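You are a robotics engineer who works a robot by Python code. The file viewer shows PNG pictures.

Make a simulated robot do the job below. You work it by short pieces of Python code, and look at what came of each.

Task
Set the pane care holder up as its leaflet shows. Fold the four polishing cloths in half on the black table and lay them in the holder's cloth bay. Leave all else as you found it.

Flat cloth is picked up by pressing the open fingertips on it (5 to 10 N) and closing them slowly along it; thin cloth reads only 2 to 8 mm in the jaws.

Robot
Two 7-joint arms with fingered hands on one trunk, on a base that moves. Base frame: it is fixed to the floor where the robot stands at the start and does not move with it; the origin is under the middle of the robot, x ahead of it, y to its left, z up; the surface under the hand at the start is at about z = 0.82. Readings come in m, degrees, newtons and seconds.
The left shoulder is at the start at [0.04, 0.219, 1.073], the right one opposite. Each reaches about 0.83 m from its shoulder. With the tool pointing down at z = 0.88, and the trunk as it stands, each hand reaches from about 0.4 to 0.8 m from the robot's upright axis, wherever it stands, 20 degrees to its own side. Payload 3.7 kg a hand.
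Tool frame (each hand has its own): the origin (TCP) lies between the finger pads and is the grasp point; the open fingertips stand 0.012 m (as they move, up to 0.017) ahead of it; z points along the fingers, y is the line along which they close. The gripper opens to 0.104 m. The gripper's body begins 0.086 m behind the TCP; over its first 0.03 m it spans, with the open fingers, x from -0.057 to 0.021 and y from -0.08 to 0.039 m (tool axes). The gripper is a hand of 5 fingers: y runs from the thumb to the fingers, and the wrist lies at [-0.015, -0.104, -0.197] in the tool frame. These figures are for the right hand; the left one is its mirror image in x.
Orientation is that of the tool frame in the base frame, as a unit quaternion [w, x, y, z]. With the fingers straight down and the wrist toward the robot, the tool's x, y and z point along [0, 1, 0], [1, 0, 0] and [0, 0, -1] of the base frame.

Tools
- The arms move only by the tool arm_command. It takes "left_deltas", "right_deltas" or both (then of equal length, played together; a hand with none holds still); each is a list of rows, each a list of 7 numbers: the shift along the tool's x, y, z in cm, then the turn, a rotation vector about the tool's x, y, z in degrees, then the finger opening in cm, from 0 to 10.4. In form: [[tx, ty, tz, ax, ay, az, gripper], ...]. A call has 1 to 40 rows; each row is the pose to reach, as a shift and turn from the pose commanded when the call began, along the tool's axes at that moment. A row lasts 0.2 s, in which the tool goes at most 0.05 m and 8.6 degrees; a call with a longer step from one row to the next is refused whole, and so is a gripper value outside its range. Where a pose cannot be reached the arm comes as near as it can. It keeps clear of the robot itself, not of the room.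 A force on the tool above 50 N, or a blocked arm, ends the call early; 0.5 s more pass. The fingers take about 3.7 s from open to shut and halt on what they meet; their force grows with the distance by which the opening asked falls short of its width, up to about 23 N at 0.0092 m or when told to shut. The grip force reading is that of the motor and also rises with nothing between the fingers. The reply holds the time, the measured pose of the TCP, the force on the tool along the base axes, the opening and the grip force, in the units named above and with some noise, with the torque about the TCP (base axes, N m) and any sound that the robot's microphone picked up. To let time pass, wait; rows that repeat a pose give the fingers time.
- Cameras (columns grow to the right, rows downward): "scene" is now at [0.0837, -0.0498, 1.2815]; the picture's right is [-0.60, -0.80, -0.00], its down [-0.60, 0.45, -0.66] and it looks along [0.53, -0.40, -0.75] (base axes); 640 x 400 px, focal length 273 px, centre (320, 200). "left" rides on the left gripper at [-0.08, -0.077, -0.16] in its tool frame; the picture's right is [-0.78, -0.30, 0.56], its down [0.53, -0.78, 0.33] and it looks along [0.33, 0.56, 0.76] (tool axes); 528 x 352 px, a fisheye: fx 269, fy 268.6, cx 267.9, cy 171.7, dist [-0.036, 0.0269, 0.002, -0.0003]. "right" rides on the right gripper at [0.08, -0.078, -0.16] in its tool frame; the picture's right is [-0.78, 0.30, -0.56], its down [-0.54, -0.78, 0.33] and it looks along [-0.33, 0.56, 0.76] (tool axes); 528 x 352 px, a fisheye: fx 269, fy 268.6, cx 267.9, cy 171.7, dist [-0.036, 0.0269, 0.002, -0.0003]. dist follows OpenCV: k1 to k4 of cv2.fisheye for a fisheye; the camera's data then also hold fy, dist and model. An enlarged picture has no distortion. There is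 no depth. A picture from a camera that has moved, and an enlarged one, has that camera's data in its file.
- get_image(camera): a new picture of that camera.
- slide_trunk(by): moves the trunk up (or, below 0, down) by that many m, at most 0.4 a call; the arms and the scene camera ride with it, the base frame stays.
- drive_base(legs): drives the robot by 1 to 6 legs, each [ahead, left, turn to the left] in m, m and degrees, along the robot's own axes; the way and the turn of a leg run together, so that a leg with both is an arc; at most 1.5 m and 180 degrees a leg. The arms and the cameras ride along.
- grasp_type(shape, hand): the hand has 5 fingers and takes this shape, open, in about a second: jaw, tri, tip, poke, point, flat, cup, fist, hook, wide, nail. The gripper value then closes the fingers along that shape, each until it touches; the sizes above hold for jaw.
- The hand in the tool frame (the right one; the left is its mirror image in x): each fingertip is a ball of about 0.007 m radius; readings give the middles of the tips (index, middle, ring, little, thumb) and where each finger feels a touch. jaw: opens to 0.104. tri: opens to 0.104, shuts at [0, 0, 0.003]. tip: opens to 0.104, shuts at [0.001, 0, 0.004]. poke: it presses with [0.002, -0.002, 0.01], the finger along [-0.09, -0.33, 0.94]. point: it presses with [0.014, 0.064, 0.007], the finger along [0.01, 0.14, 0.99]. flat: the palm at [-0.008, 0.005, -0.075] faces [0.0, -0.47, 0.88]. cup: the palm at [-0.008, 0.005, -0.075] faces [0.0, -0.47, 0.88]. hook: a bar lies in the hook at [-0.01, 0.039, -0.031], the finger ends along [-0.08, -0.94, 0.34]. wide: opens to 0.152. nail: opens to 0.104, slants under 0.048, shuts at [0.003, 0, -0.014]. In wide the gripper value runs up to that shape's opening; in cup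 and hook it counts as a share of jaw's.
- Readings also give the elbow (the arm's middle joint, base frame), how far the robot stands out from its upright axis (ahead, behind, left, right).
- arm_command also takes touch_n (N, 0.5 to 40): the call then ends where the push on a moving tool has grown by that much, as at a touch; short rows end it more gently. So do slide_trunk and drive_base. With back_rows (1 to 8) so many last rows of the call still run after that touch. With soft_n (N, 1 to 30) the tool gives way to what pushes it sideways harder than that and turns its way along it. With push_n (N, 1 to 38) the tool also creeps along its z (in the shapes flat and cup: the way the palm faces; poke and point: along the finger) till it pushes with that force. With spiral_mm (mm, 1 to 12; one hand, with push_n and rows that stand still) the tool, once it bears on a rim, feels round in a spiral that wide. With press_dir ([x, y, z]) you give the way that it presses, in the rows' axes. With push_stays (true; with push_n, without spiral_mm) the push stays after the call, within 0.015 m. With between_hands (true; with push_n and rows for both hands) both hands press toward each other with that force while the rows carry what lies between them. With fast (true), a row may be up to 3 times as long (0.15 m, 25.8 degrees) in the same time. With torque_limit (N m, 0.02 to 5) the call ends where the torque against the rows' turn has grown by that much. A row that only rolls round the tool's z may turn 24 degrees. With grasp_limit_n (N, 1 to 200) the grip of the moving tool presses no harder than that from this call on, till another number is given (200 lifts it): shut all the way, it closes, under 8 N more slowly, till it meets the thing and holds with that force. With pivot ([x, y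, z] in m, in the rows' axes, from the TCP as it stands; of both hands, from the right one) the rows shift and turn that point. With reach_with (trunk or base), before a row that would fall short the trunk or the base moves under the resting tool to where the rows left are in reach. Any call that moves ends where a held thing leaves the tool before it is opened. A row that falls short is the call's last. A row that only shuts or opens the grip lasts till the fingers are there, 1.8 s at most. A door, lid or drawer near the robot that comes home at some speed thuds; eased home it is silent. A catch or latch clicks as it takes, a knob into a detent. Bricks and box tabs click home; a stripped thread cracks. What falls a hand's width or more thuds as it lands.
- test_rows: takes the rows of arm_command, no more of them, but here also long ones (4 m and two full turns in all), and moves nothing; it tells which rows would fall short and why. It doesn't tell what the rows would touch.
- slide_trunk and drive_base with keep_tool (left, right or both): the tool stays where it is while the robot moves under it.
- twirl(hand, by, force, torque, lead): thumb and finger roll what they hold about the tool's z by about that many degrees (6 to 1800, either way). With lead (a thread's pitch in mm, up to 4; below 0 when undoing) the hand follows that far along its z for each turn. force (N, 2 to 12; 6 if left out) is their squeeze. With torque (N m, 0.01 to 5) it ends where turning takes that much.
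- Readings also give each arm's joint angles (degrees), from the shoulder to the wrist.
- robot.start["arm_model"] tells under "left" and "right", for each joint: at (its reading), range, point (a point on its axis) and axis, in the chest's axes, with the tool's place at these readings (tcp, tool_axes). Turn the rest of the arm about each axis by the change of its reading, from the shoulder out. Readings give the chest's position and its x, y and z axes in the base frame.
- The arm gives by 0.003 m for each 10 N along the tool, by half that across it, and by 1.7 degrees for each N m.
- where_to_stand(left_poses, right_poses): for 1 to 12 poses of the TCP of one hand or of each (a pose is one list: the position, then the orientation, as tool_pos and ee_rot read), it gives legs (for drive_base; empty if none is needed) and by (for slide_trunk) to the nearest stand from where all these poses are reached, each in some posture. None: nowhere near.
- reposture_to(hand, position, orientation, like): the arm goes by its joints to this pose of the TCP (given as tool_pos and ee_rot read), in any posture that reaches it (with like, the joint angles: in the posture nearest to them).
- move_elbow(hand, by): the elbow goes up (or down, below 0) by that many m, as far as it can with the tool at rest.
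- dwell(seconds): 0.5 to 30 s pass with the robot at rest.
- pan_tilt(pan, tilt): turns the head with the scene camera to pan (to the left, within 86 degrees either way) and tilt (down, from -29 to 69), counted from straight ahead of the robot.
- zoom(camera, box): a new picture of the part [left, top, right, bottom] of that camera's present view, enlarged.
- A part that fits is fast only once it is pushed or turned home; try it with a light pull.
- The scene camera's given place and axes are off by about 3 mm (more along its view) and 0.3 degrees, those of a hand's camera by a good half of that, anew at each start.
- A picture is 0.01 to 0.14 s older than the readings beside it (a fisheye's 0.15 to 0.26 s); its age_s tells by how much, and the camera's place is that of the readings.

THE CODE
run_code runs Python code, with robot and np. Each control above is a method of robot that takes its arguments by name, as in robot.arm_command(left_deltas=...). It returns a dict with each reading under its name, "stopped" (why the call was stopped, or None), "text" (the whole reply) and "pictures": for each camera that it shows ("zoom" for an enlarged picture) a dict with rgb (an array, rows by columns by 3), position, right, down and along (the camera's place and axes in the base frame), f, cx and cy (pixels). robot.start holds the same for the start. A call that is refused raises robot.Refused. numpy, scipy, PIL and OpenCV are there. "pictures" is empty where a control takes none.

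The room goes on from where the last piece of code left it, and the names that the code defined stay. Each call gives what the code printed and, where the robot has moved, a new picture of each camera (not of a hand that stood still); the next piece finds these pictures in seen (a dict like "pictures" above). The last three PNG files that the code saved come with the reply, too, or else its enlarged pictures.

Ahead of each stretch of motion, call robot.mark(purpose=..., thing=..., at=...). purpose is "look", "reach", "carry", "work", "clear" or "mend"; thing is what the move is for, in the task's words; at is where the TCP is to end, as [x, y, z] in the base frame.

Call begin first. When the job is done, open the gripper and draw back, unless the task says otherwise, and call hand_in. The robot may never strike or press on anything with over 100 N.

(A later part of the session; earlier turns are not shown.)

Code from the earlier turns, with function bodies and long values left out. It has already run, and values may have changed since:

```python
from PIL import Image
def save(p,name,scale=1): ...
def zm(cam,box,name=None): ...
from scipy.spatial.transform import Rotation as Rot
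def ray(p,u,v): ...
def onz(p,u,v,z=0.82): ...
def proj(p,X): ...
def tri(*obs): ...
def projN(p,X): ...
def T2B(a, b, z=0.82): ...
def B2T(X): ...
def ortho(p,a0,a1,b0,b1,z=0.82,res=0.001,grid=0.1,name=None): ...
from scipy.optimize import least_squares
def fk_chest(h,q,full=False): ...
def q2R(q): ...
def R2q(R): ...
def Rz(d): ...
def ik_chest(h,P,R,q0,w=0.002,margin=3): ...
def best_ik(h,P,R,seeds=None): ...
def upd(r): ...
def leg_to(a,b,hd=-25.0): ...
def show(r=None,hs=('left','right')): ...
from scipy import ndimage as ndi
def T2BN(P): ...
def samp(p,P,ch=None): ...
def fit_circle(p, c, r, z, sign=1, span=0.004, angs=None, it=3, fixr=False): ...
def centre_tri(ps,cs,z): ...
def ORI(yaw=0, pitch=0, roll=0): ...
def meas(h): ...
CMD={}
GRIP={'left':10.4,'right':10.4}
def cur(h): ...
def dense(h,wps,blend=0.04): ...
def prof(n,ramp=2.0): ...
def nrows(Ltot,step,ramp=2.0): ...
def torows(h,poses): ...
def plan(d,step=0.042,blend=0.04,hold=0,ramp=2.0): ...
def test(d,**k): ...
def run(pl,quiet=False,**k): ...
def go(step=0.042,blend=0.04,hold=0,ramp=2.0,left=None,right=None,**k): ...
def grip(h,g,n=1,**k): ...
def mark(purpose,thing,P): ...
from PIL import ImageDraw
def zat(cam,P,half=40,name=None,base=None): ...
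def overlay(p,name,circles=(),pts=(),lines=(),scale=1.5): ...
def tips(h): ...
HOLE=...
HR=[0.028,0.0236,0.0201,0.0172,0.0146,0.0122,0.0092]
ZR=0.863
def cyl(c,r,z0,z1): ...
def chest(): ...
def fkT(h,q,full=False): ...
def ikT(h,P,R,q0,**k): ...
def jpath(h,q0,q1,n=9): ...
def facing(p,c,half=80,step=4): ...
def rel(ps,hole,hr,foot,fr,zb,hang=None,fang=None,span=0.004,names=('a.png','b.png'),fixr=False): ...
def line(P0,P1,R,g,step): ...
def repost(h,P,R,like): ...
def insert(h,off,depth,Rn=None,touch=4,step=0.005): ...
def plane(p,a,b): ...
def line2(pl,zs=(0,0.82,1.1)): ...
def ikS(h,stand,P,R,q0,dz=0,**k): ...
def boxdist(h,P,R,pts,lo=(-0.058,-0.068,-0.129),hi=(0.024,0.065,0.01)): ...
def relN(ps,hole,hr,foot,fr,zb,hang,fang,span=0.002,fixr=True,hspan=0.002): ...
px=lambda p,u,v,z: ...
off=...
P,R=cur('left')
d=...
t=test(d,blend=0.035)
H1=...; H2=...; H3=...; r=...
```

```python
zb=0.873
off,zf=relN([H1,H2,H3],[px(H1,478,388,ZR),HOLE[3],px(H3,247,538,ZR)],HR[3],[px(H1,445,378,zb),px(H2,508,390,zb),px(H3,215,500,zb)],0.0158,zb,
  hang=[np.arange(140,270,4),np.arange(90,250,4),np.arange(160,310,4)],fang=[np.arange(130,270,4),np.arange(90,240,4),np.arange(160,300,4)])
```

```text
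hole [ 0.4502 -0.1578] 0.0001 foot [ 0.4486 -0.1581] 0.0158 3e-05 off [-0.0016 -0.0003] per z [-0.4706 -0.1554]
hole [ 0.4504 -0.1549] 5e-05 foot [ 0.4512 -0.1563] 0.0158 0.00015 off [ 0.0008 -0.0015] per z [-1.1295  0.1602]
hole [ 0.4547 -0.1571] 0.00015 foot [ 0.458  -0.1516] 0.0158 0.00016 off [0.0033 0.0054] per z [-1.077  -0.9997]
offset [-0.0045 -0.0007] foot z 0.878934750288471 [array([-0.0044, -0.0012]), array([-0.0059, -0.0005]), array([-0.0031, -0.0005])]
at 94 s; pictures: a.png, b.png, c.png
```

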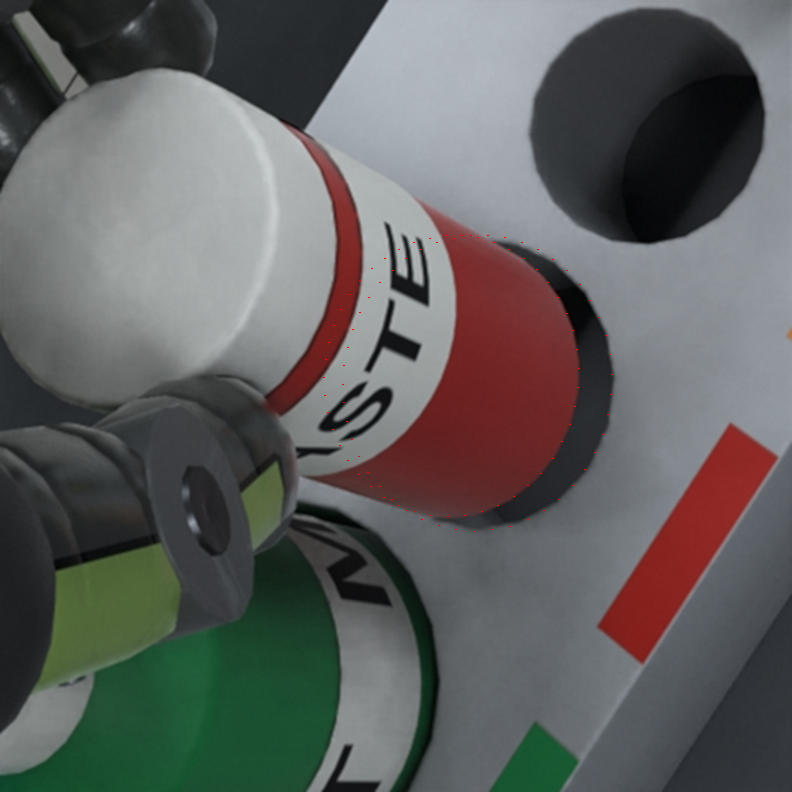

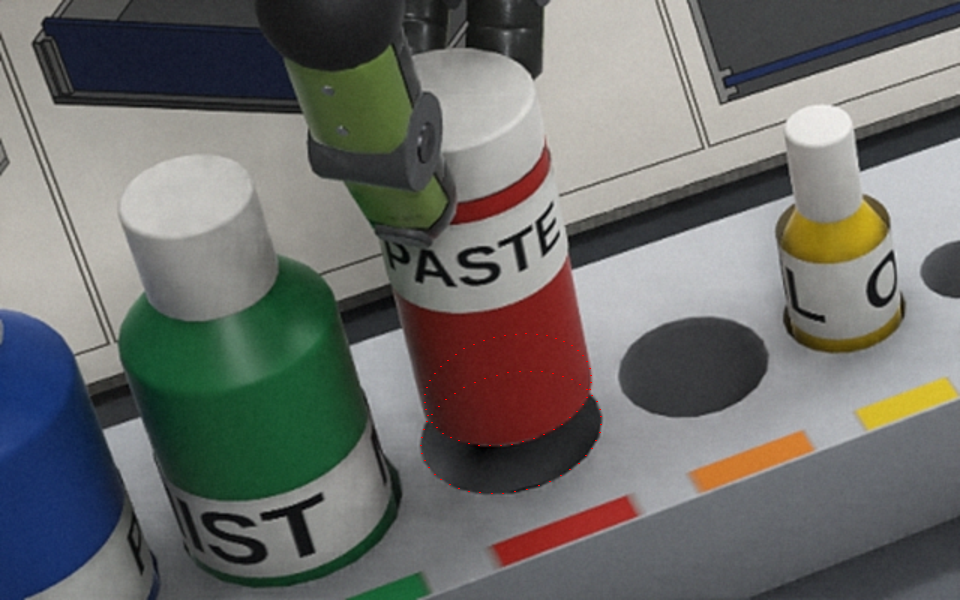

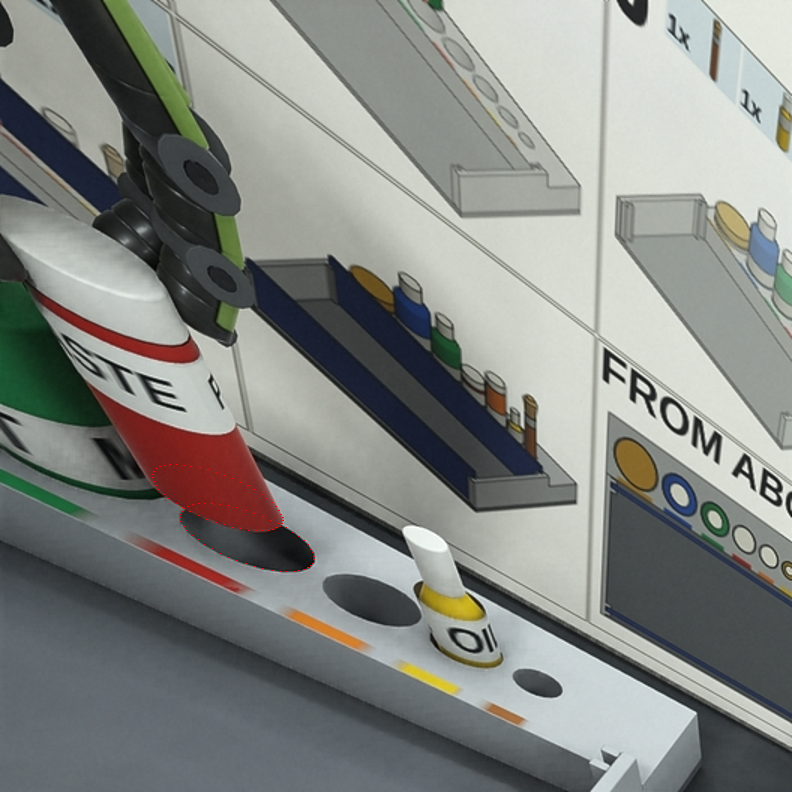

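```python
def cam_shift(p,idx,init=(0,0),angs=None):
    s=[]
    for i in idx:
        c=fit_circle(p,HOLE[i]+init,HR[i],ZR,span=0.003,it=5,fixr=True,angs=angs); s.append(c[0]-HOLE[i])
    print('shift',np.array(s)); return np.append(np.mean(s,0),0)
def cyl_pts(x,r,H,o,sil=(0.05,0.45),top=True,rt=None):
    c=x[:3]; ax=np.array([x[3],x[4],1.]); ax/=np.linalg.norm(ax)
    v=o-c; d=v-ax*(v@ax); D=np.linalg.norm(d); e1=d/D; e2=np.cross(ax,e1); al=np.arccos(r/D)
    P=[];N=[]
    for t in np.linspace(-al*0.9,al*0.9,21):
        P.append(c+r*(np.cos(t)*e1+np.sin(t)*e2)); N.append(-np.sin(t)*e1+np.cos(t)*e2)
    for s in (-1,1):
        for hh in np.linspace(*sil,10):
            P.append(c+ax*H*hh+r*(np.cos(al)*e1+s*np.sin(al)*e2)); N.append(ax)
    if top:
        for t in np.linspace(al*1.1,2*np.pi-al*1.1,21):
            P.append(c+ax*H+(rt or r)*(np.cos(t)*e1+np.sin(t)*e2)); N.append(-np.sin(t)*e1+np.cos(t)*e2)
    return np.array(P),np.array(N)
def uvT(p,P): return np.stack(projN(p,T2BN(P)),-1)
def edge_search(p,uv,n,w):
    im=np.asarray(p['rgb']).astype(float); ts=np.linspace(-w,w,int(4*w)+1); Q=uv[:,None,:]+n[:,None,:]*ts[None,:,None]
    I=np.stack([ndi.map_coordinates(im[...,c],[Q[...,1],Q[...,0]],order=1,mode='nearest') for c in range(3)],-1)
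    G=np.linalg.norm(ndi.gaussian_filter1d(I,2,axis=1,order=1),axis=-1); j=G.argmax(1)
    ok=(G.max(1)>1.0)&(j>0)&(j<len(ts)-1)&(uv[:,0]>2)&(uv[:,1]>2)&(uv[:,0]<im.shape[1]-2)&(uv[:,1]<im.shape[0]-2)
    return uv+n*ts[j][:,None],ok
def fit_cyl(ps,sh,x0,r,H,ws=(0.003,0.002,0.001,0.0007),**k):
    x=np.array(list(x0)+[H],float)
    for w in ws:
        data=[]
        for p,s in zip(ps,sh):
            o=B2T(p['position'])-s; P,N=cyl_pts(x,r,x[5],o,**k); uv=uvT(p,P+s); t=uvT(p,P+s+N*1e-4)-uv; t/=np.linalg.norm(t,axis=1)[:,None]; n=np.stack([-t[:,1],t[:,0]],-1)
            sc=p['f']/((T2B(*x[:3])-np.array(p['position']))@np.array(p['along']))
            q,ok=edge_search(p,uv,n,max(w*sc,2)); data.append((p,s,o,q,n,ok,sc))
        def res(x):
            out=[]
            for p,s,o,q,n,ok,sc in data:
                P,_=cyl_pts(x,r,x[5],o,**k); out.append((((uvT(p,P+s)-q)*n).sum(1)/sc)[ok])
            return np.concatenate(out+[[(x[5]-H)*0.3]])
        s_=least_squares(res,x,loss='cauchy',f_scale=0.0003,x_scale=[1,1,1,15,15,1]); x=s_.x
    for i,(p,s,o,q,n,ok,sc) in enumerate(data):
        P,_=cyl_pts(x,r,x[5],o,**k); im=Image.fromarray(np.asarray(p['rgb']).astype('uint8')); d=ImageDraw.Draw(im)
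        for u,v in uvT(p,P+s): d.ellipse([u-1,v-1,u+1,v+1],fill=(0,255,255))
        im.save('abc'[i]+'.png')
    print('foot',x[:3],'lean deg (top toward a,b)',np.degrees(x[3:5]),'H',x[5],'res',np.median(np.abs(s_.fun))); return x
sh=[cam_shift(H1,[4],(0,-0.002)),cam_shift(H2,[4]),cam_shift(H3,[4,6],(0.004,-0.002))]
x=fit_cyl([H1,H2,H3],sh,[0.447,-0.156,0.877,0.02,0],0.0158,0.066)
print(x[:2]-HOLE[3])
```

```text
shift [[-0.0009 -0.0017]]
shift [[0.0001 0.0003]]
shift [[ 0.0043 -0.0021]
 [ 0.0044 -0.0023]]
foot [ 0.4456 -0.1555  0.8778] lean deg (top toward a,b) [ 1.7492 -2.3747] H 0.06728809205942676 res 0.00026439362860355514
[-0.0048 -0.0003]
at 94 s; pictures: a.png, b.png, c.png
```

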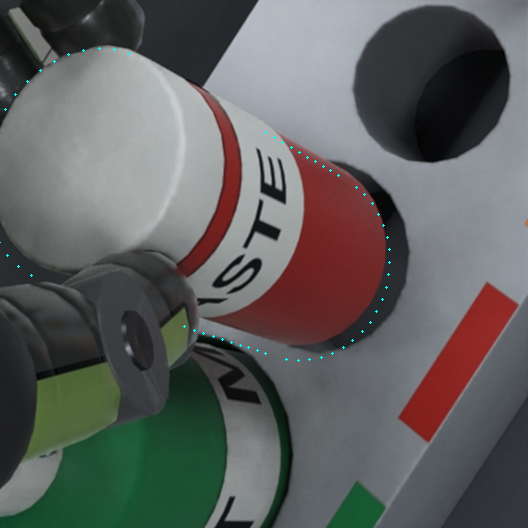

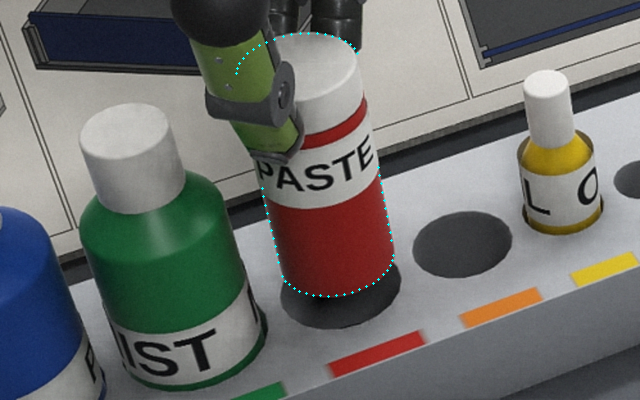

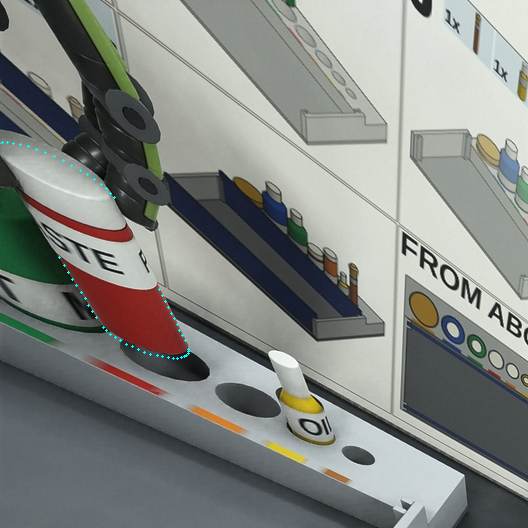

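```python
def cam_shift3(p,i,init=(0,0),angs=None):
    c=fit_circle(p,HOLE[i]+init,HR[i],ZR,span=0.003,it=5,angs=angs); o=B2T(p['position']); X=np.append(c[0],ZR)
    Xs=o+(X-o)*HR[i]/c[1]; s=Xs-np.append(HOLE[i],ZR); print('r',c[1],HR[i],'shift',s); return s
sh[0]=cam_shift3(H1,4,(0,-0.002)); cam_shift3(H2,4); cam_shift3(H3,4,(0.004,-0.002))
for rr_ in (0.0158,0.0155):
    x=fit_cyl([H1,H2,H3],sh,[0.447,-0.156,0.876,0.0,0],rr_,0.066)
    print(x[:2]-HOLE[3])
```

```text
r 0.014179889070198693 0.0146 shift [ 0.0023 -0.0018 -0.007 ]
r 0.014758353870689913 0.0146 shift [-0.0049  0.0014  0.0046]
r 0.014798574045245863 0.0146 shift [-0.0002 -0.0057  0.0044]
foot [ 0.4473 -0.1558  0.8769] lean deg (top toward a,b) [-0.4005 -1.7996] H 0.0674176378447267 res 0.0002360378636354877
[-0.0031 -0.0006]
foot [ 0.4458 -0.156   0.88  ] lean deg (top toward a,b) [ 2.0538 -2.177 ] H 0.06266512222113328 res 0.0002491365762168368
[-0.0046 -0.0008]
at 94 s; pictures: a.png, b.png, c.png
```

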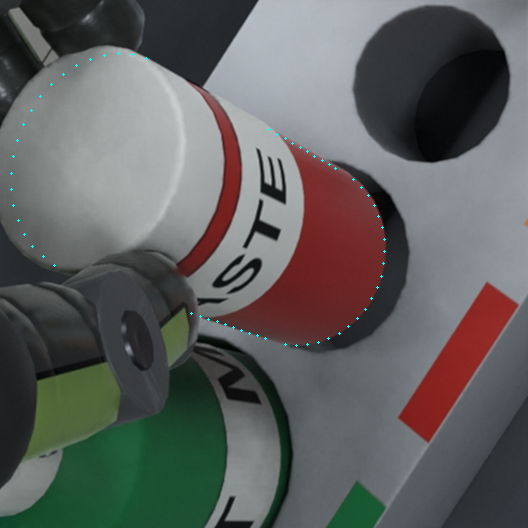

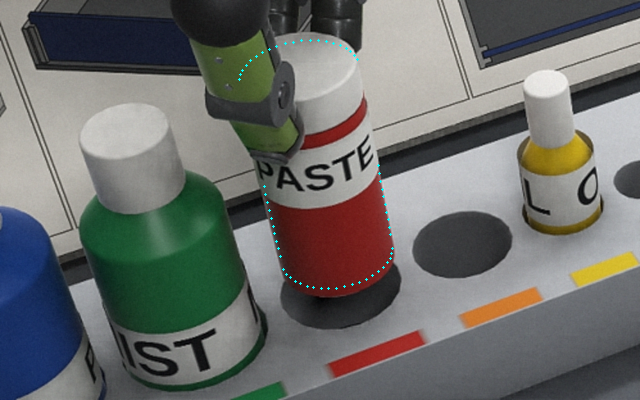

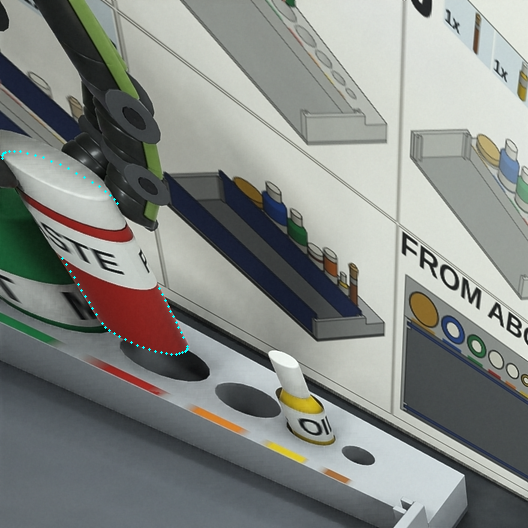

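```python
P,R=cur('left'); g=GRIP['left']; Pn=P+np.array([0.003,0.0007,-0.009])
r=run({'left':line(P,Pn,R,g,0.005)},touch_n=3)
H1=zat('left',(*HOLE[3],0.875),35); H2=zat('scene',(*HOLE[3],0.875),17); H3=zat('right',(*HOLE[3],0.89),25)
zb=0.8675
off,zf=relN([H1,H2,H3],[HOLE[3]+[-0.0005,-0.002],HOLE[3],HOLE[3]+[0.0043,-0.002]],HR[3],[HOLE[3]+[-0.0005,-0.002],HOLE[3],HOLE[3]+[0.0053,-0.001]],0.0158,zb,
  hang=[np.arange(150,260,4),np.arange(110,240,4),np.arange(170,300,4)],fang=[np.arange(130,270,4),np.arange(90,240,4),np.arange(160,300,4)],span=0.0015)
```

```text
t 95.2 stopped None base [-0.1124 -0.0397] -41.6 chest z 1.0712
left T [ 0.4519 -0.1559  0.9306] rv [  0.4  -0.2 -27.7] F [-0.4  0.  -0.7] w 0.0247 g 9.8 q [108.2, 25.4, -104.8, 91.4, -106.3, 62.4, -118.1] elb [0.29 0.19 1.16]
  >> ["left joints allow a turn about the tool's z of: [30.0, -110.0]"]
hole [ 0.4501 -0.1575] 8e-05 foot [ 0.4506 -0.157 ] 0.0158 5e-05 off [0.0005 0.0005] per z [-0.4722 -0.1568]
hole [ 0.4502 -0.1551] 9e-05 foot [ 0.4511 -0.1548] 0.0158 0.00012 off [0.0009 0.0003] per z [-1.1143  0.1541]
hole [ 0.4551 -0.1565] 0.0001 foot [ 0.4559 -0.1557] 0.0158 0.00012 off [0.0008 0.0008] per z [-1.0512 -0.9702]
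offset [0.0003 0.0004] foot z 0.8679562454281908 [array([0.0003, 0.0004]), array([0.0004, 0.0004]), array([0.0003, 0.0003])]
at 95 s; pictures: scene, left, a.png, b.png, c.png
```

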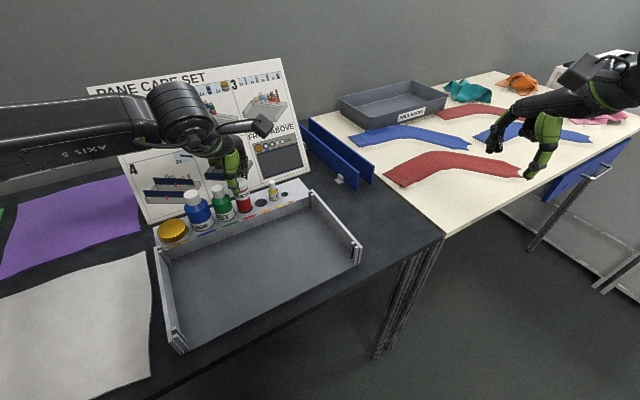

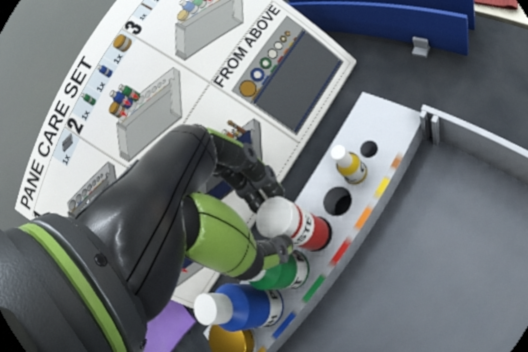

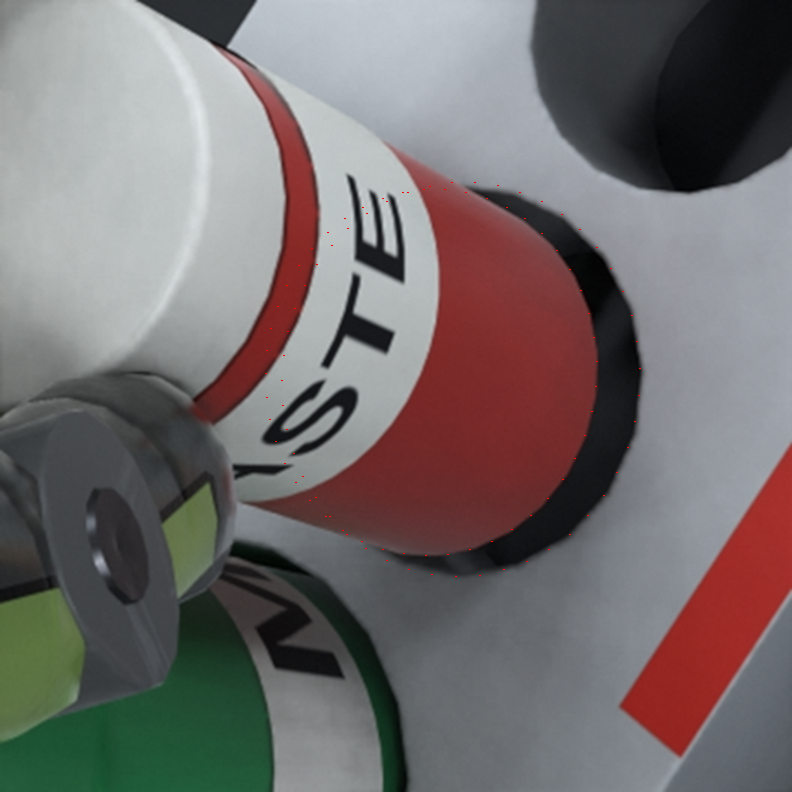

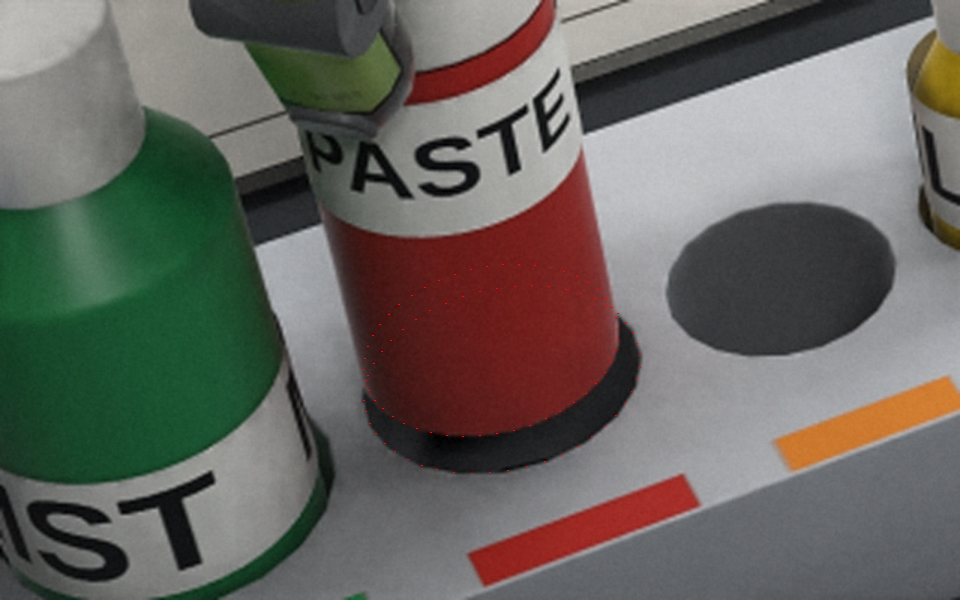

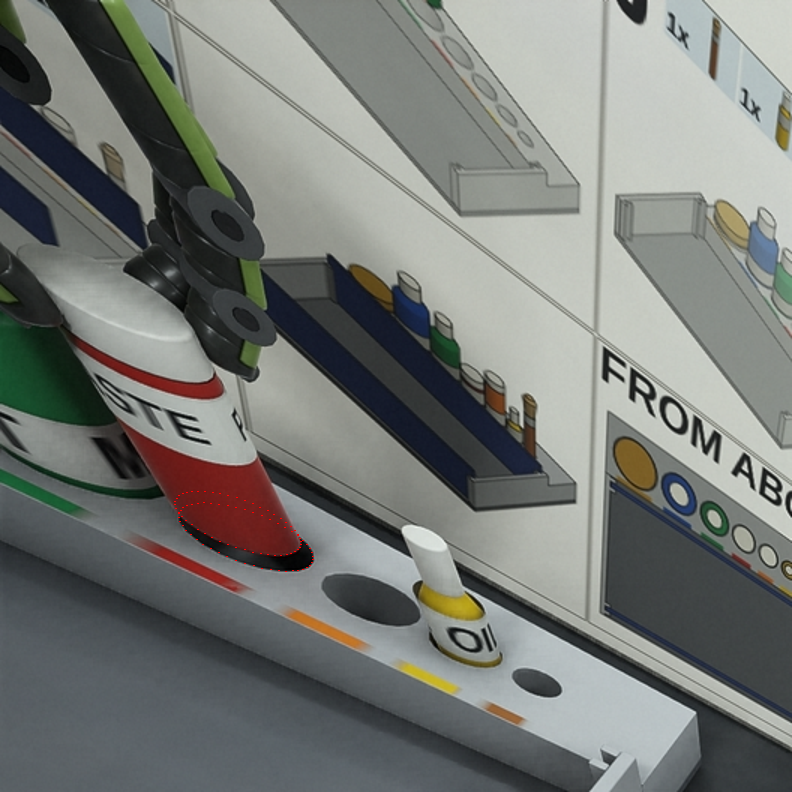

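```python
r=insert('left',off,0.041,touch=3); print(r['left_touch'])
H2=zat('scene',(*HOLE[3],0.9),35,'a.png'); H3=zat('right',(*HOLE[3],0.92),35,'b.png')
```

```text
t 97.7 stopped stopped in row 9 (left hand): the force on the tool changed by as much as was asked; the commanded pose now lies on the row's line, as far along as the tool got base [-0.1124 -0.0397] -41.6 chest z 1.0711
left T [ 0.4517 -0.1561  0.8954] rv [  0.4  -0.2 -27.7] F [-0.3 -0.  -0.6] w 0.0254 g 10.0 q [104.8, 25.4, -106.5, 92.2, -110.7, 60.1, -115.2] elb [0.3  0.19 1.14]
  >> ["left joints allow a turn about the tool's z of: [30.0, -110.0]", "stopped in row 9 (left hand): the force on the tool changed by as much as was asked; the commanded pose now lies on the row's line, as far along as the tool got"]
[[-0.0069, 0.015, 0.0035], [0.0057, 0.0135, 0.004], None, None, [-0.0006, -0.0149, 0.0037]]
at 98 s; pictures: scene, left, a.png, b.png
```

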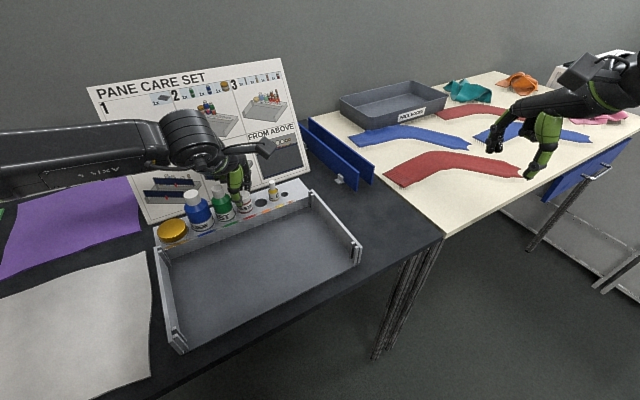

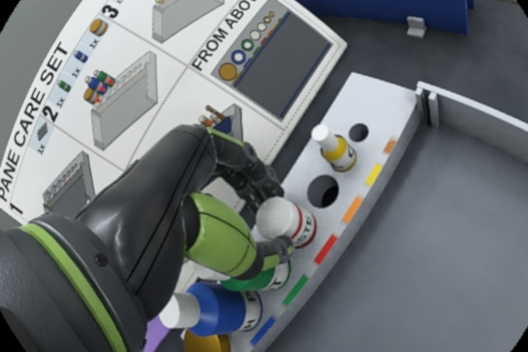

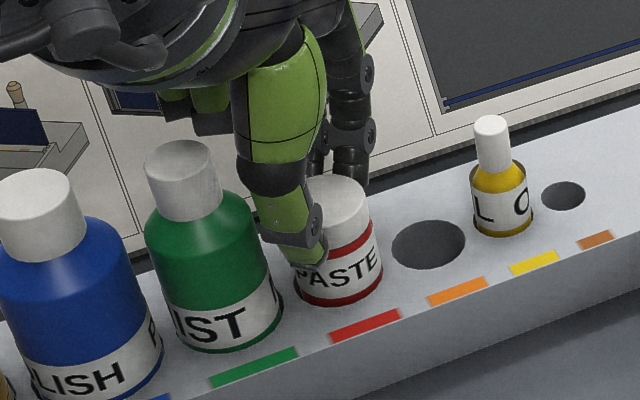

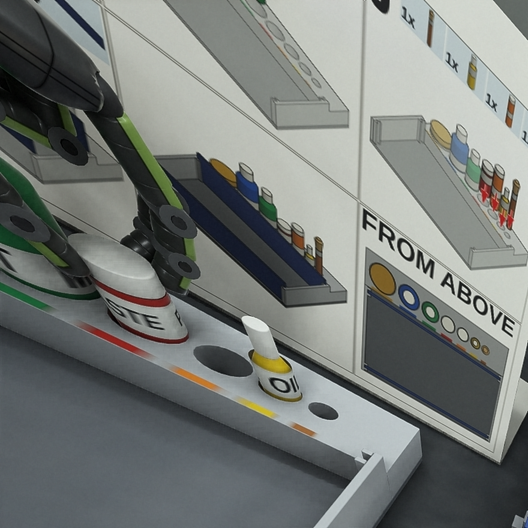

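```python
mark('clear','red paste tub',(0.45,-0.156,0.98))
r=grip('left',4.3,quiet=True)
P,R=cur('left')
d={'left':[(P+[0,0,0.10],None,4.4),((0.45,0.15,1.0),ORI(5),5),((0.491,0.403,1.0),ORI(28),5),((0.491,0.403,0.965),ORI(28),5)]}
t=test(d,blend=0.025)
if 'every row' in t['text']:
    mark('reach','orange swab tube',(0.492,0.404,0.916))
    r=go(blend=0.025,**d)
    G1=zat('left',(0.493,0.405,0.915),55)
    for z in (0.915,0.918,0.921): 
        c=fit_circle(G1,(0.492,0.404),0.0132,z,sign=0,span=0.005,it=5); print('hand',z,c)
    f=fit_circle(G1,c[0],0.0130,0.82,sign=0,span=0.003,it=4,angs=facing(G1,c[0],70)); print('foot',f)
    overlay(G1,'a.png',circles=[(*c[0],z,c[1]),(*f[0],0.82,f[1])],pts=tips('left'))
```

```text
>> ["left joints allow a turn about the tool's z of: [30.0, -110.0]"]
19 every row is in reach
left fingertips at the last pose, as now bent (base frame): [[0.648, 0.149, 0.959], [0.646, 0.167, 0.959], [0.61, 0.181, 1.02], [0.609, 0.193, 1.026], [0.589, 0.155, 0.96]]
t 104.0 stopped None base [-0.1124 -0.0397] -41.6 chest z 1.0703
left T [0.4944 0.4038 0.9629] rv [-0.   0.2 27.4] F [-0.5  0.1 -0.1] w 0.049 g 0.1 q [118.7, 85.0, -104.5, 88.1, -114.7, 78.4, -133.5] elb [0.12 0.45 1.09]
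  >> ["left joints allow a turn about the tool's z of: [30.0, -110.0]"]
hand 0.915 (array([0.4917, 0.4034]), np.float64(0.015171527175016873), np.float64(0.0006838200281929357))
hand 0.918 (array([0.4913, 0.4019]), np.float64(0.014949508172054315), np.float64(0.0006837654439366559))
hand 0.921 (array([0.4914, 0.4025]), np.float64(0.013234543781069492), np.float64(5.0275009412945916e-05))
foot (array([0.4917, 0.4048]), np.float64(0.0134777249238367), np.float64(1.3902810939107196e-05))
at 104 s; pictures: scene, left, a.png
```

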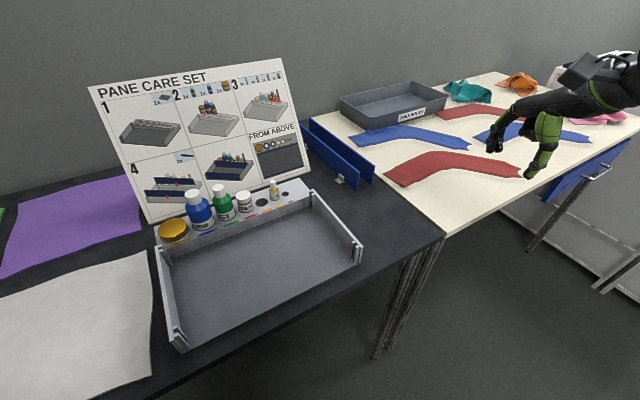

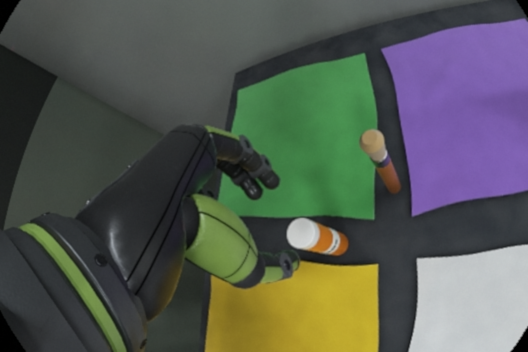

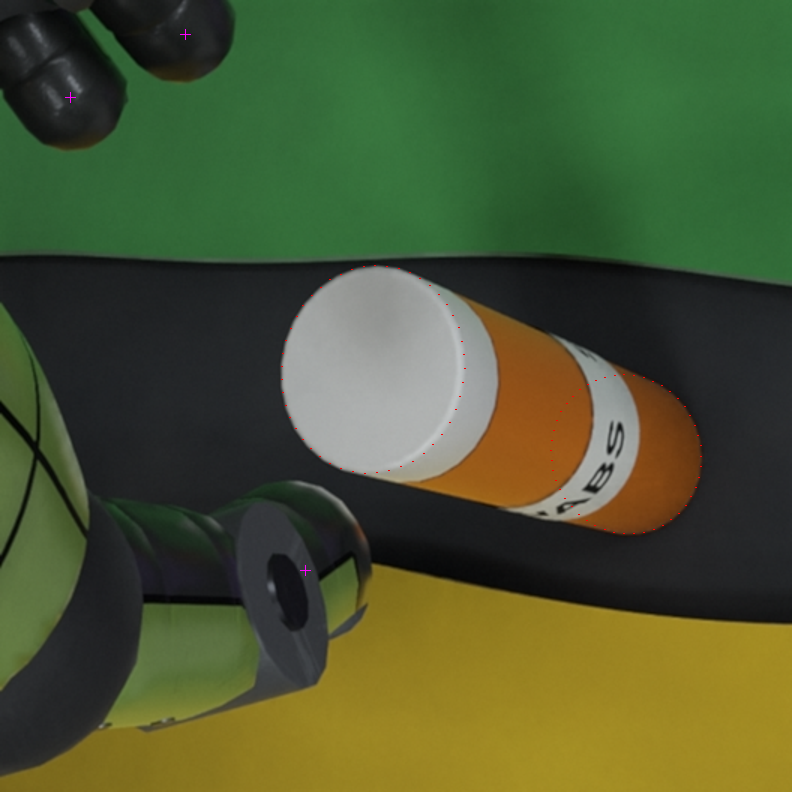

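```python
def cur(h):
    P,R=meas(h)
    if h in CMD:
        Pc,Rc=CMD[h]
        if np.linalg.norm(Pc-P)<0.0013 and Rot.from_matrix(Rc@R.T).magnitude()<np.radians(0.4): return Pc.copy(),Rc.copy()
    return P,R
r=go(left=[((0.492,0.4045,0.94),ORI(28),4.6),((0.492,0.4045,0.906),)],step=0.022,quiet=True)
r=grip('left',1.3,grasp_limit_n=10); print(r['left_touch'])
d={'left':[((0.492,0.4045,0.975),),((0.38,0.3,1.01),ORI(20)),((0.36,-0.05,1.01),ORI(-5)),((0.37,-0.194,1.0),ORI(-15)),((0.451,-0.194,0.99),),((0.451,-0.194,0.955),)]}
t=test(d,blend=0.035)
if 'every row' in t['text'] and sum(x is not None for x in r['left_touch'])==3:
    mark('carry','orange swab tube',(0.451,-0.194,0.913))
    r=go(blend=0.035,**d); print(r['left_touch'])
    H1=zat('left',(*HOLE[4],0.885),45); H2=zat('scene',(*HOLE[4],0.895),26); H3=zat('right',(*HOLE[4],0.89),25)
    for n,p in zip('abc',(H1,H2,H3)): overlay(p,n+'.png',circles=[(*HOLE[i],ZR,HR[i]) for i in (4,6)])
```

```text
>> ["left joints allow a turn about the tool's z of: [30.0, -110.0]"]
t 106.4 stopped None base [-0.1124 -0.0397] -41.6 chest z 1.0703
left T [0.4926 0.4039 0.9067] rv [-0.1  0.2 28.4] F [-0.4  0.1  0. ] w 0.0214 g 7.8 q [112.3, 87.1, -107.2, 90.7, -117.2, 71.1, -127.8] elb [0.11 0.45 1.08]
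  >> ["left joints allow a turn about the tool's z of: [30.0, -110.0]"]
[[-0.0065, 0.012, 0.0042], [0.007, 0.0115, 0.0024], None, None, [-0.0005, -0.0139, 0.0035]]
22 every row is in reach
left fingertips at the last pose, as now bent (base frame): [[0.332, -0.383, 0.952], [0.343, -0.369, 0.953], [0.335, -0.342, 1.015], [0.343, -0.333, 1.022], [0.31, -0.353, 0.953]]
t 111.9 stopped None base [-0.1124 -0.0397] -41.6 chest z 1.0698
left T [ 0.449  -0.194   0.9554] rv [  0.1  -0.3 -15.2] F [-0.3 -0.  -0.2] w 0.0197 g 9.5 q [106.3, 16.3, -97.7, 83.7, -109.5, 75.6, -107.3] elb [0.3  0.14 1.15]
  >> ["left joints allow a turn about the tool's z of: [40.0, -80.0]"]
[[-0.0059, 0.0117, 0.0037], [0.0068, 0.0109, 0.0035], None, None, [0.0002, -0.0144, 0.0031]]
at 112 s; pictures: scene, left, a.png, b.png, c.png
```

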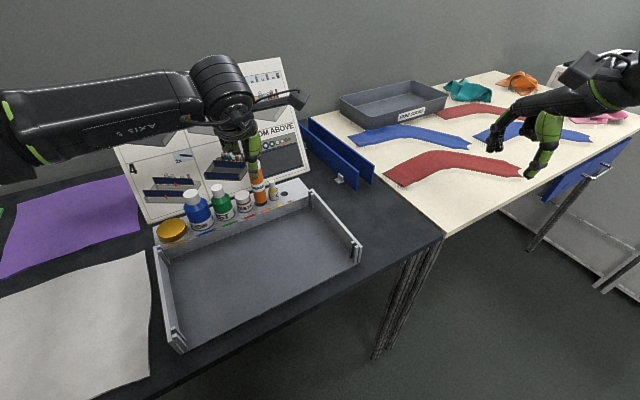

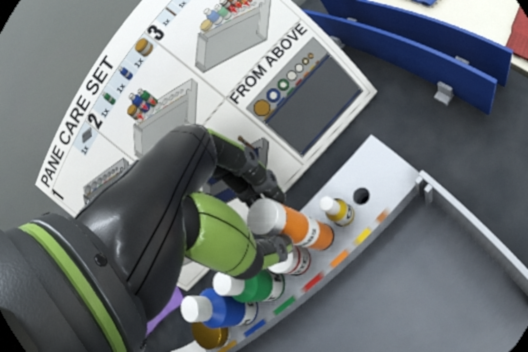

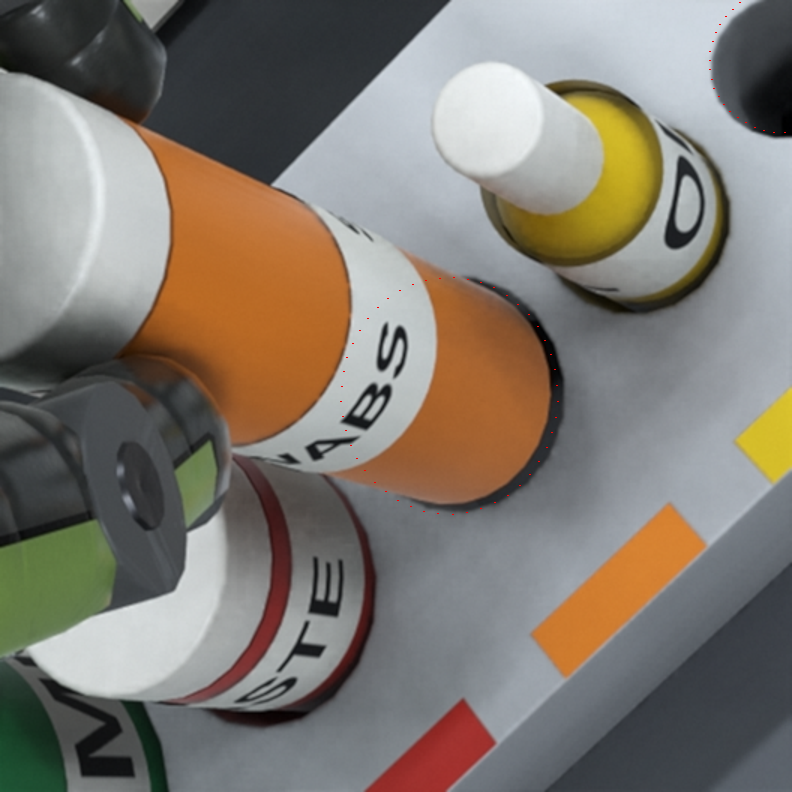

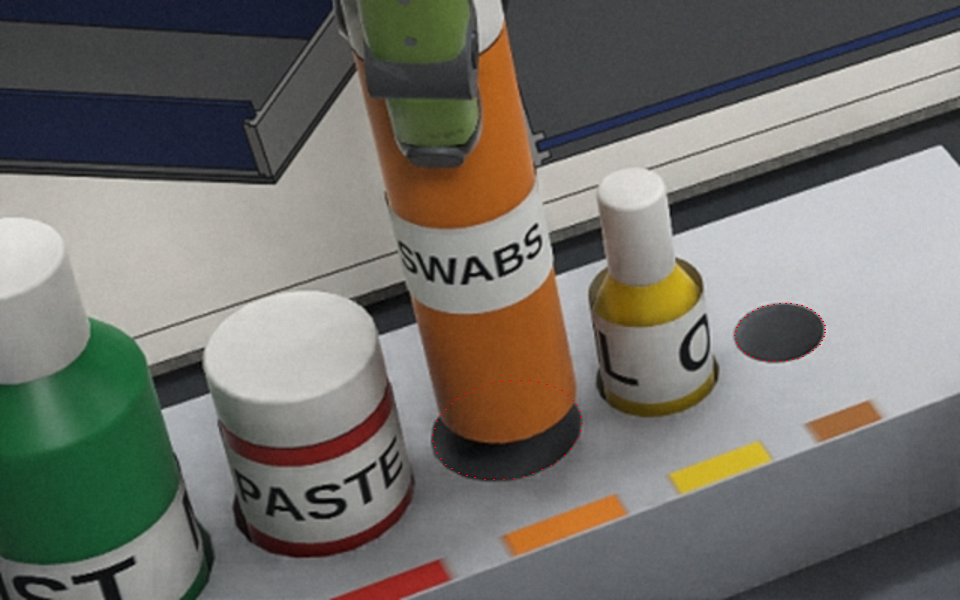

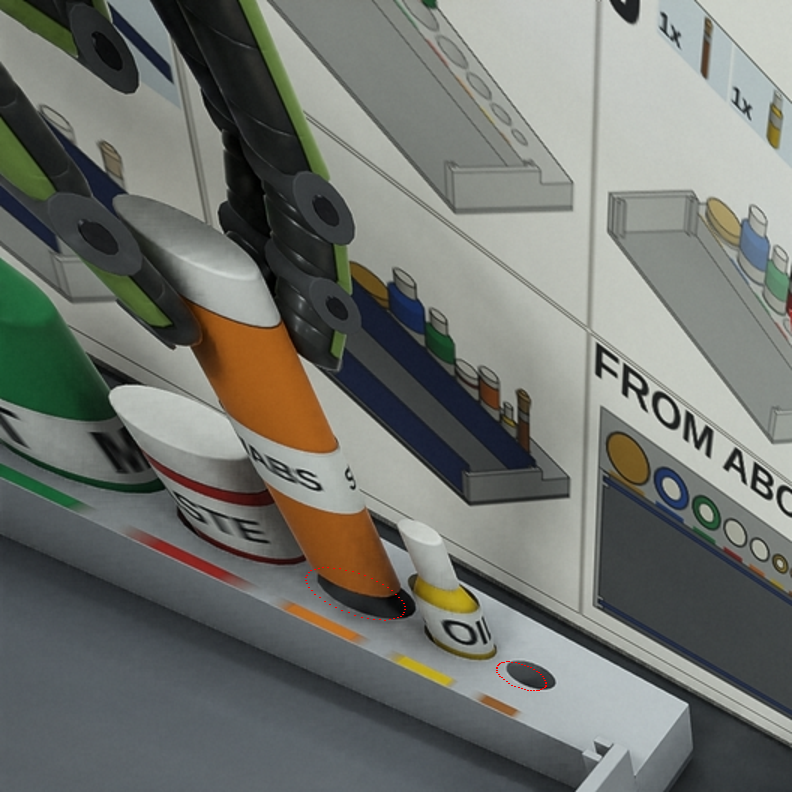

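```python
zb=0.872
off,zf=relN([H1,H2,H3],[HOLE[4]+[-0.0002,-0.0003],HOLE[4],HOLE[4]+[0.0043,-0.002]],HR[4],[px(H1,445,390,zb),px(H2,507,397,zb),px(H3,355,572,zb)],0.0133,zb,
  hang=[np.arange(150,270,4),np.arange(100,240,4),np.arange(170,300,4)],fang=[np.arange(140,280,4),np.arange(90,240,4),np.arange(160,300,4)],span=0.0012,hspan=0.0008)
```

```text
hole [ 0.4508 -0.1933] 9e-05 foot [ 0.448  -0.1953] 0.0133 0.00025 off [-0.0027 -0.002 ] per z [-0.3946 -0.2305]
hole [ 0.4509 -0.1922] 5e-05 foot [ 0.4502 -0.1935] 0.0133 9e-05 off [-0.0007 -0.0012] per z [-1.1288  0.2487]
hole [ 0.4554 -0.1944] 0.00016 foot [ 0.455  -0.1938] 0.0133 0.0001 off [-0.0004  0.0005] per z [-1.0643 -0.864 ]
offset [-0.0032 -0.0015] foot z 0.8741927010297109 [array([-0.0036, -0.0025]), array([-0.0031, -0.0007]), array([-0.0028, -0.0013])]
at 112 s; pictures: a.png, b.png, c.png
```

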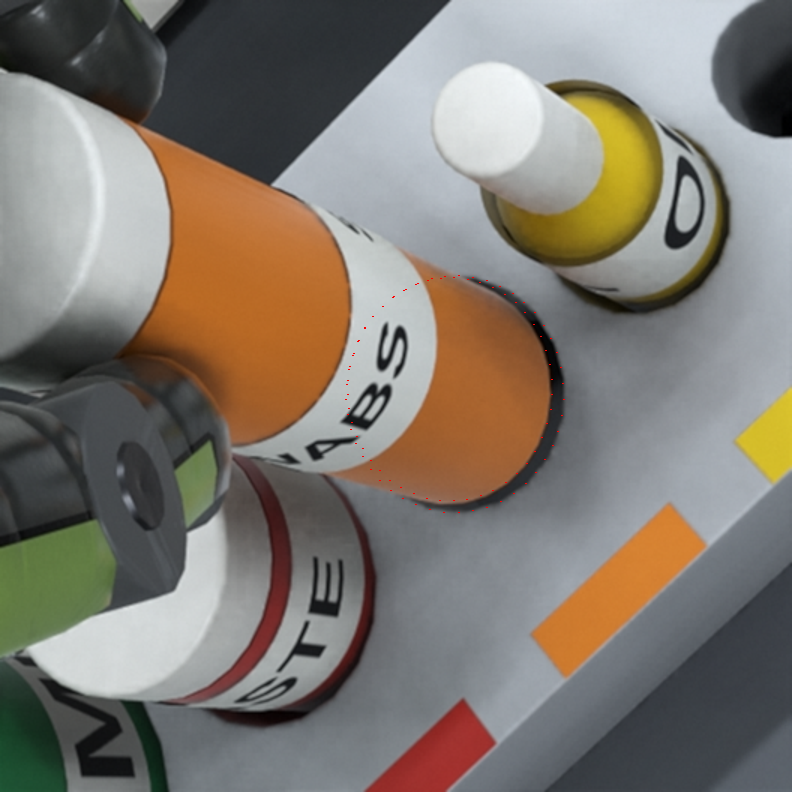

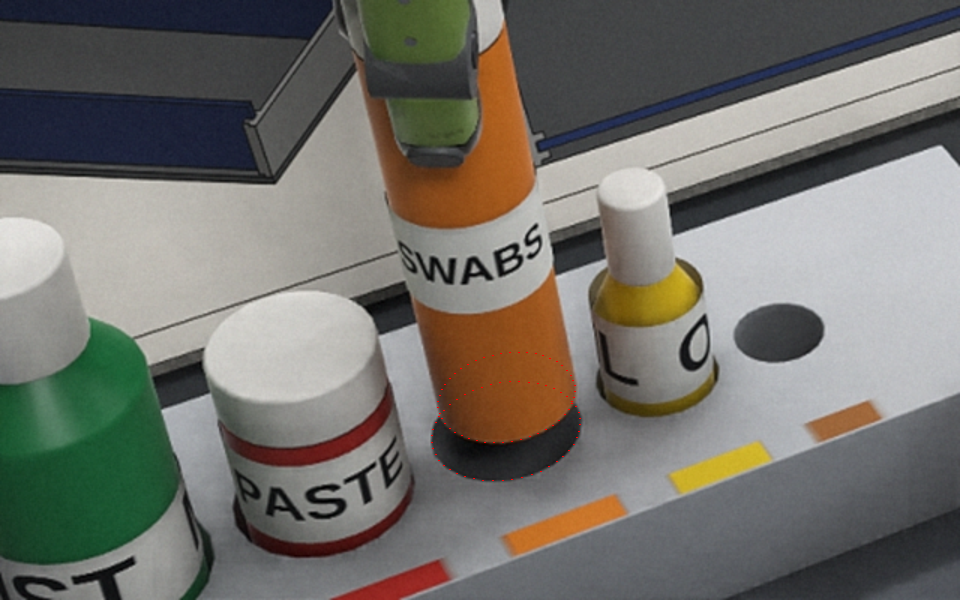

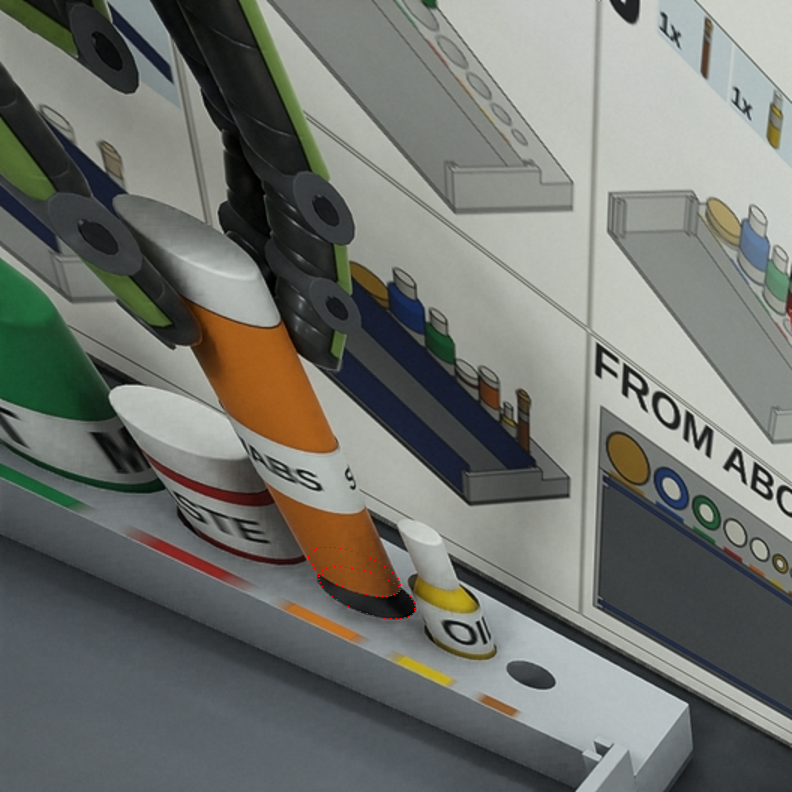

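```python
r=insert('left',np.array([-0.003,-0.0011]),0.047,touch=3); print(r['left_touch'])
H2=zat('scene',(*HOLE[4],0.9),35,'a.png')
```

```text
t 114.8 stopped stopped in row 11 (left hand): the force on the tool changed by as much as was asked; the commanded pose now lies on the row's line, as far along as the tool got base [-0.1124 -0.0397] -41.6 chest z 1.0698
left T [ 0.4518 -0.193   0.9132] rv [ -0.   -0.3 -15.2] F [-0.3 -0.   1. ] w 0.0197 g 9.9 q [102.5, 16.6, -100.1, 84.9, -113.5, 72.6, -104.5] elb [0.3  0.14 1.13]
  >> ["left joints allow a turn about the tool's z of: [40.0, -80.0]", "stopped in row 11 (left hand): the force on the tool changed by as much as was asked; the commanded pose now lies on the row's line, as far along as the tool got"]
[[-0.0063, 0.012, 0.0037], [0.0074, 0.011, 0.0037], None, None, [0.0001, -0.0141, 0.003]]
at 115 s; pictures: scene, left, a.png
```

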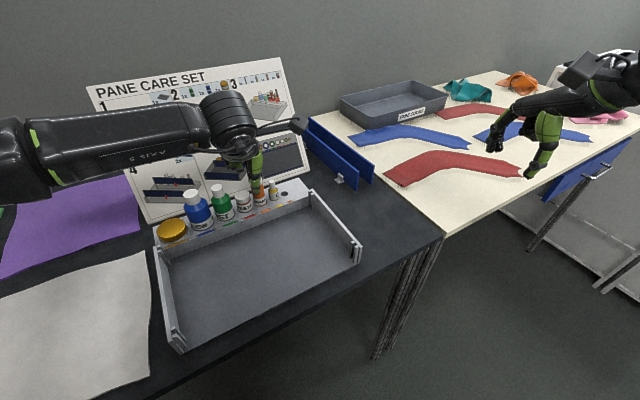

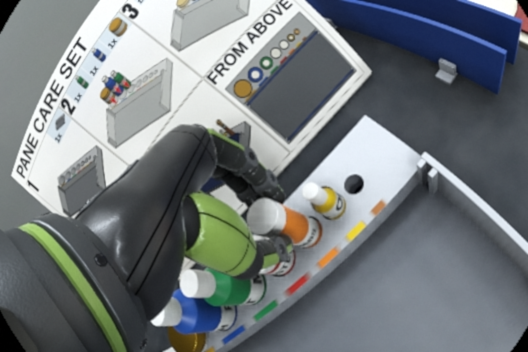

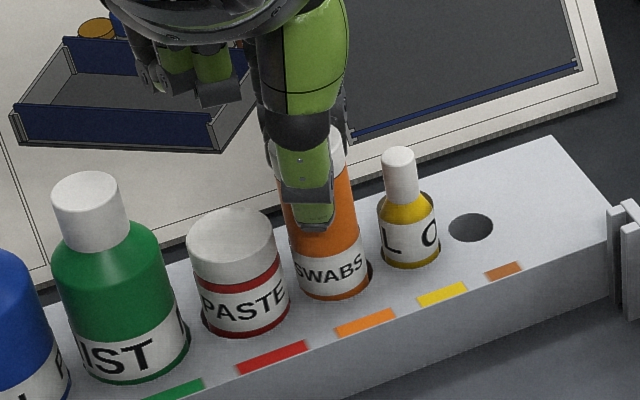

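```python
mark('clear','orange swab tube',(0.45,-0.193,0.99))
r=grip('left',3.9,quiet=True)
P,R=cur('left')
d={'left':[(P+[0,0,0.085],None,4.0),((0.48,0.15,1.005),ORI(8),4.2),((0.555,0.334,1.005),ORI(22),4.4),((0.555,0.334,0.98),ORI(22),4.4)]}
t=test(d,blend=0.025)
if 'every row' in t['text']:
    mark('reach','brush',(0.556,0.335,0.916))
    r=go(blend=0.025,**d)
    G1=zat('left',(0.556,0.335,0.90),55)
    overlay(G1,'a.png',circles=[(0.556,0.335,0.82,0.0078),(0.556,0.335,0.907,0.0078),(0.556,0.335,0.945,0.0095)],pts=tips('left'))
```

```text
>> ["left joints allow a turn about the tool's z of: [40.0, -80.0]"]
18 every row is in reach
left fingertips at the last pose, as now bent (base frame): [[0.669, 0.058, 0.976], [0.671, 0.076, 0.976], [0.639, 0.094, 1.036], [0.638, 0.105, 1.044], [0.616, 0.07, 0.977]]
t 120.4 stopped None base [-0.1124 -0.0397] -41.6 chest z 1.0692
left T [0.5544 0.3357 0.9804] rv [ 0.1  0.2 21.9] F [-0.4 -0.1  0.1] w 0.0432 g 0.0 q [113.7, 71.0, -101.6, 77.9, -111.0, 76.1, -134.3] elb [0.18 0.41 1.12]
  >> ["left joints allow a turn about the tool's z of: [20.0, -90.0]"]
at 120 s; pictures: scene, left, a.png
```

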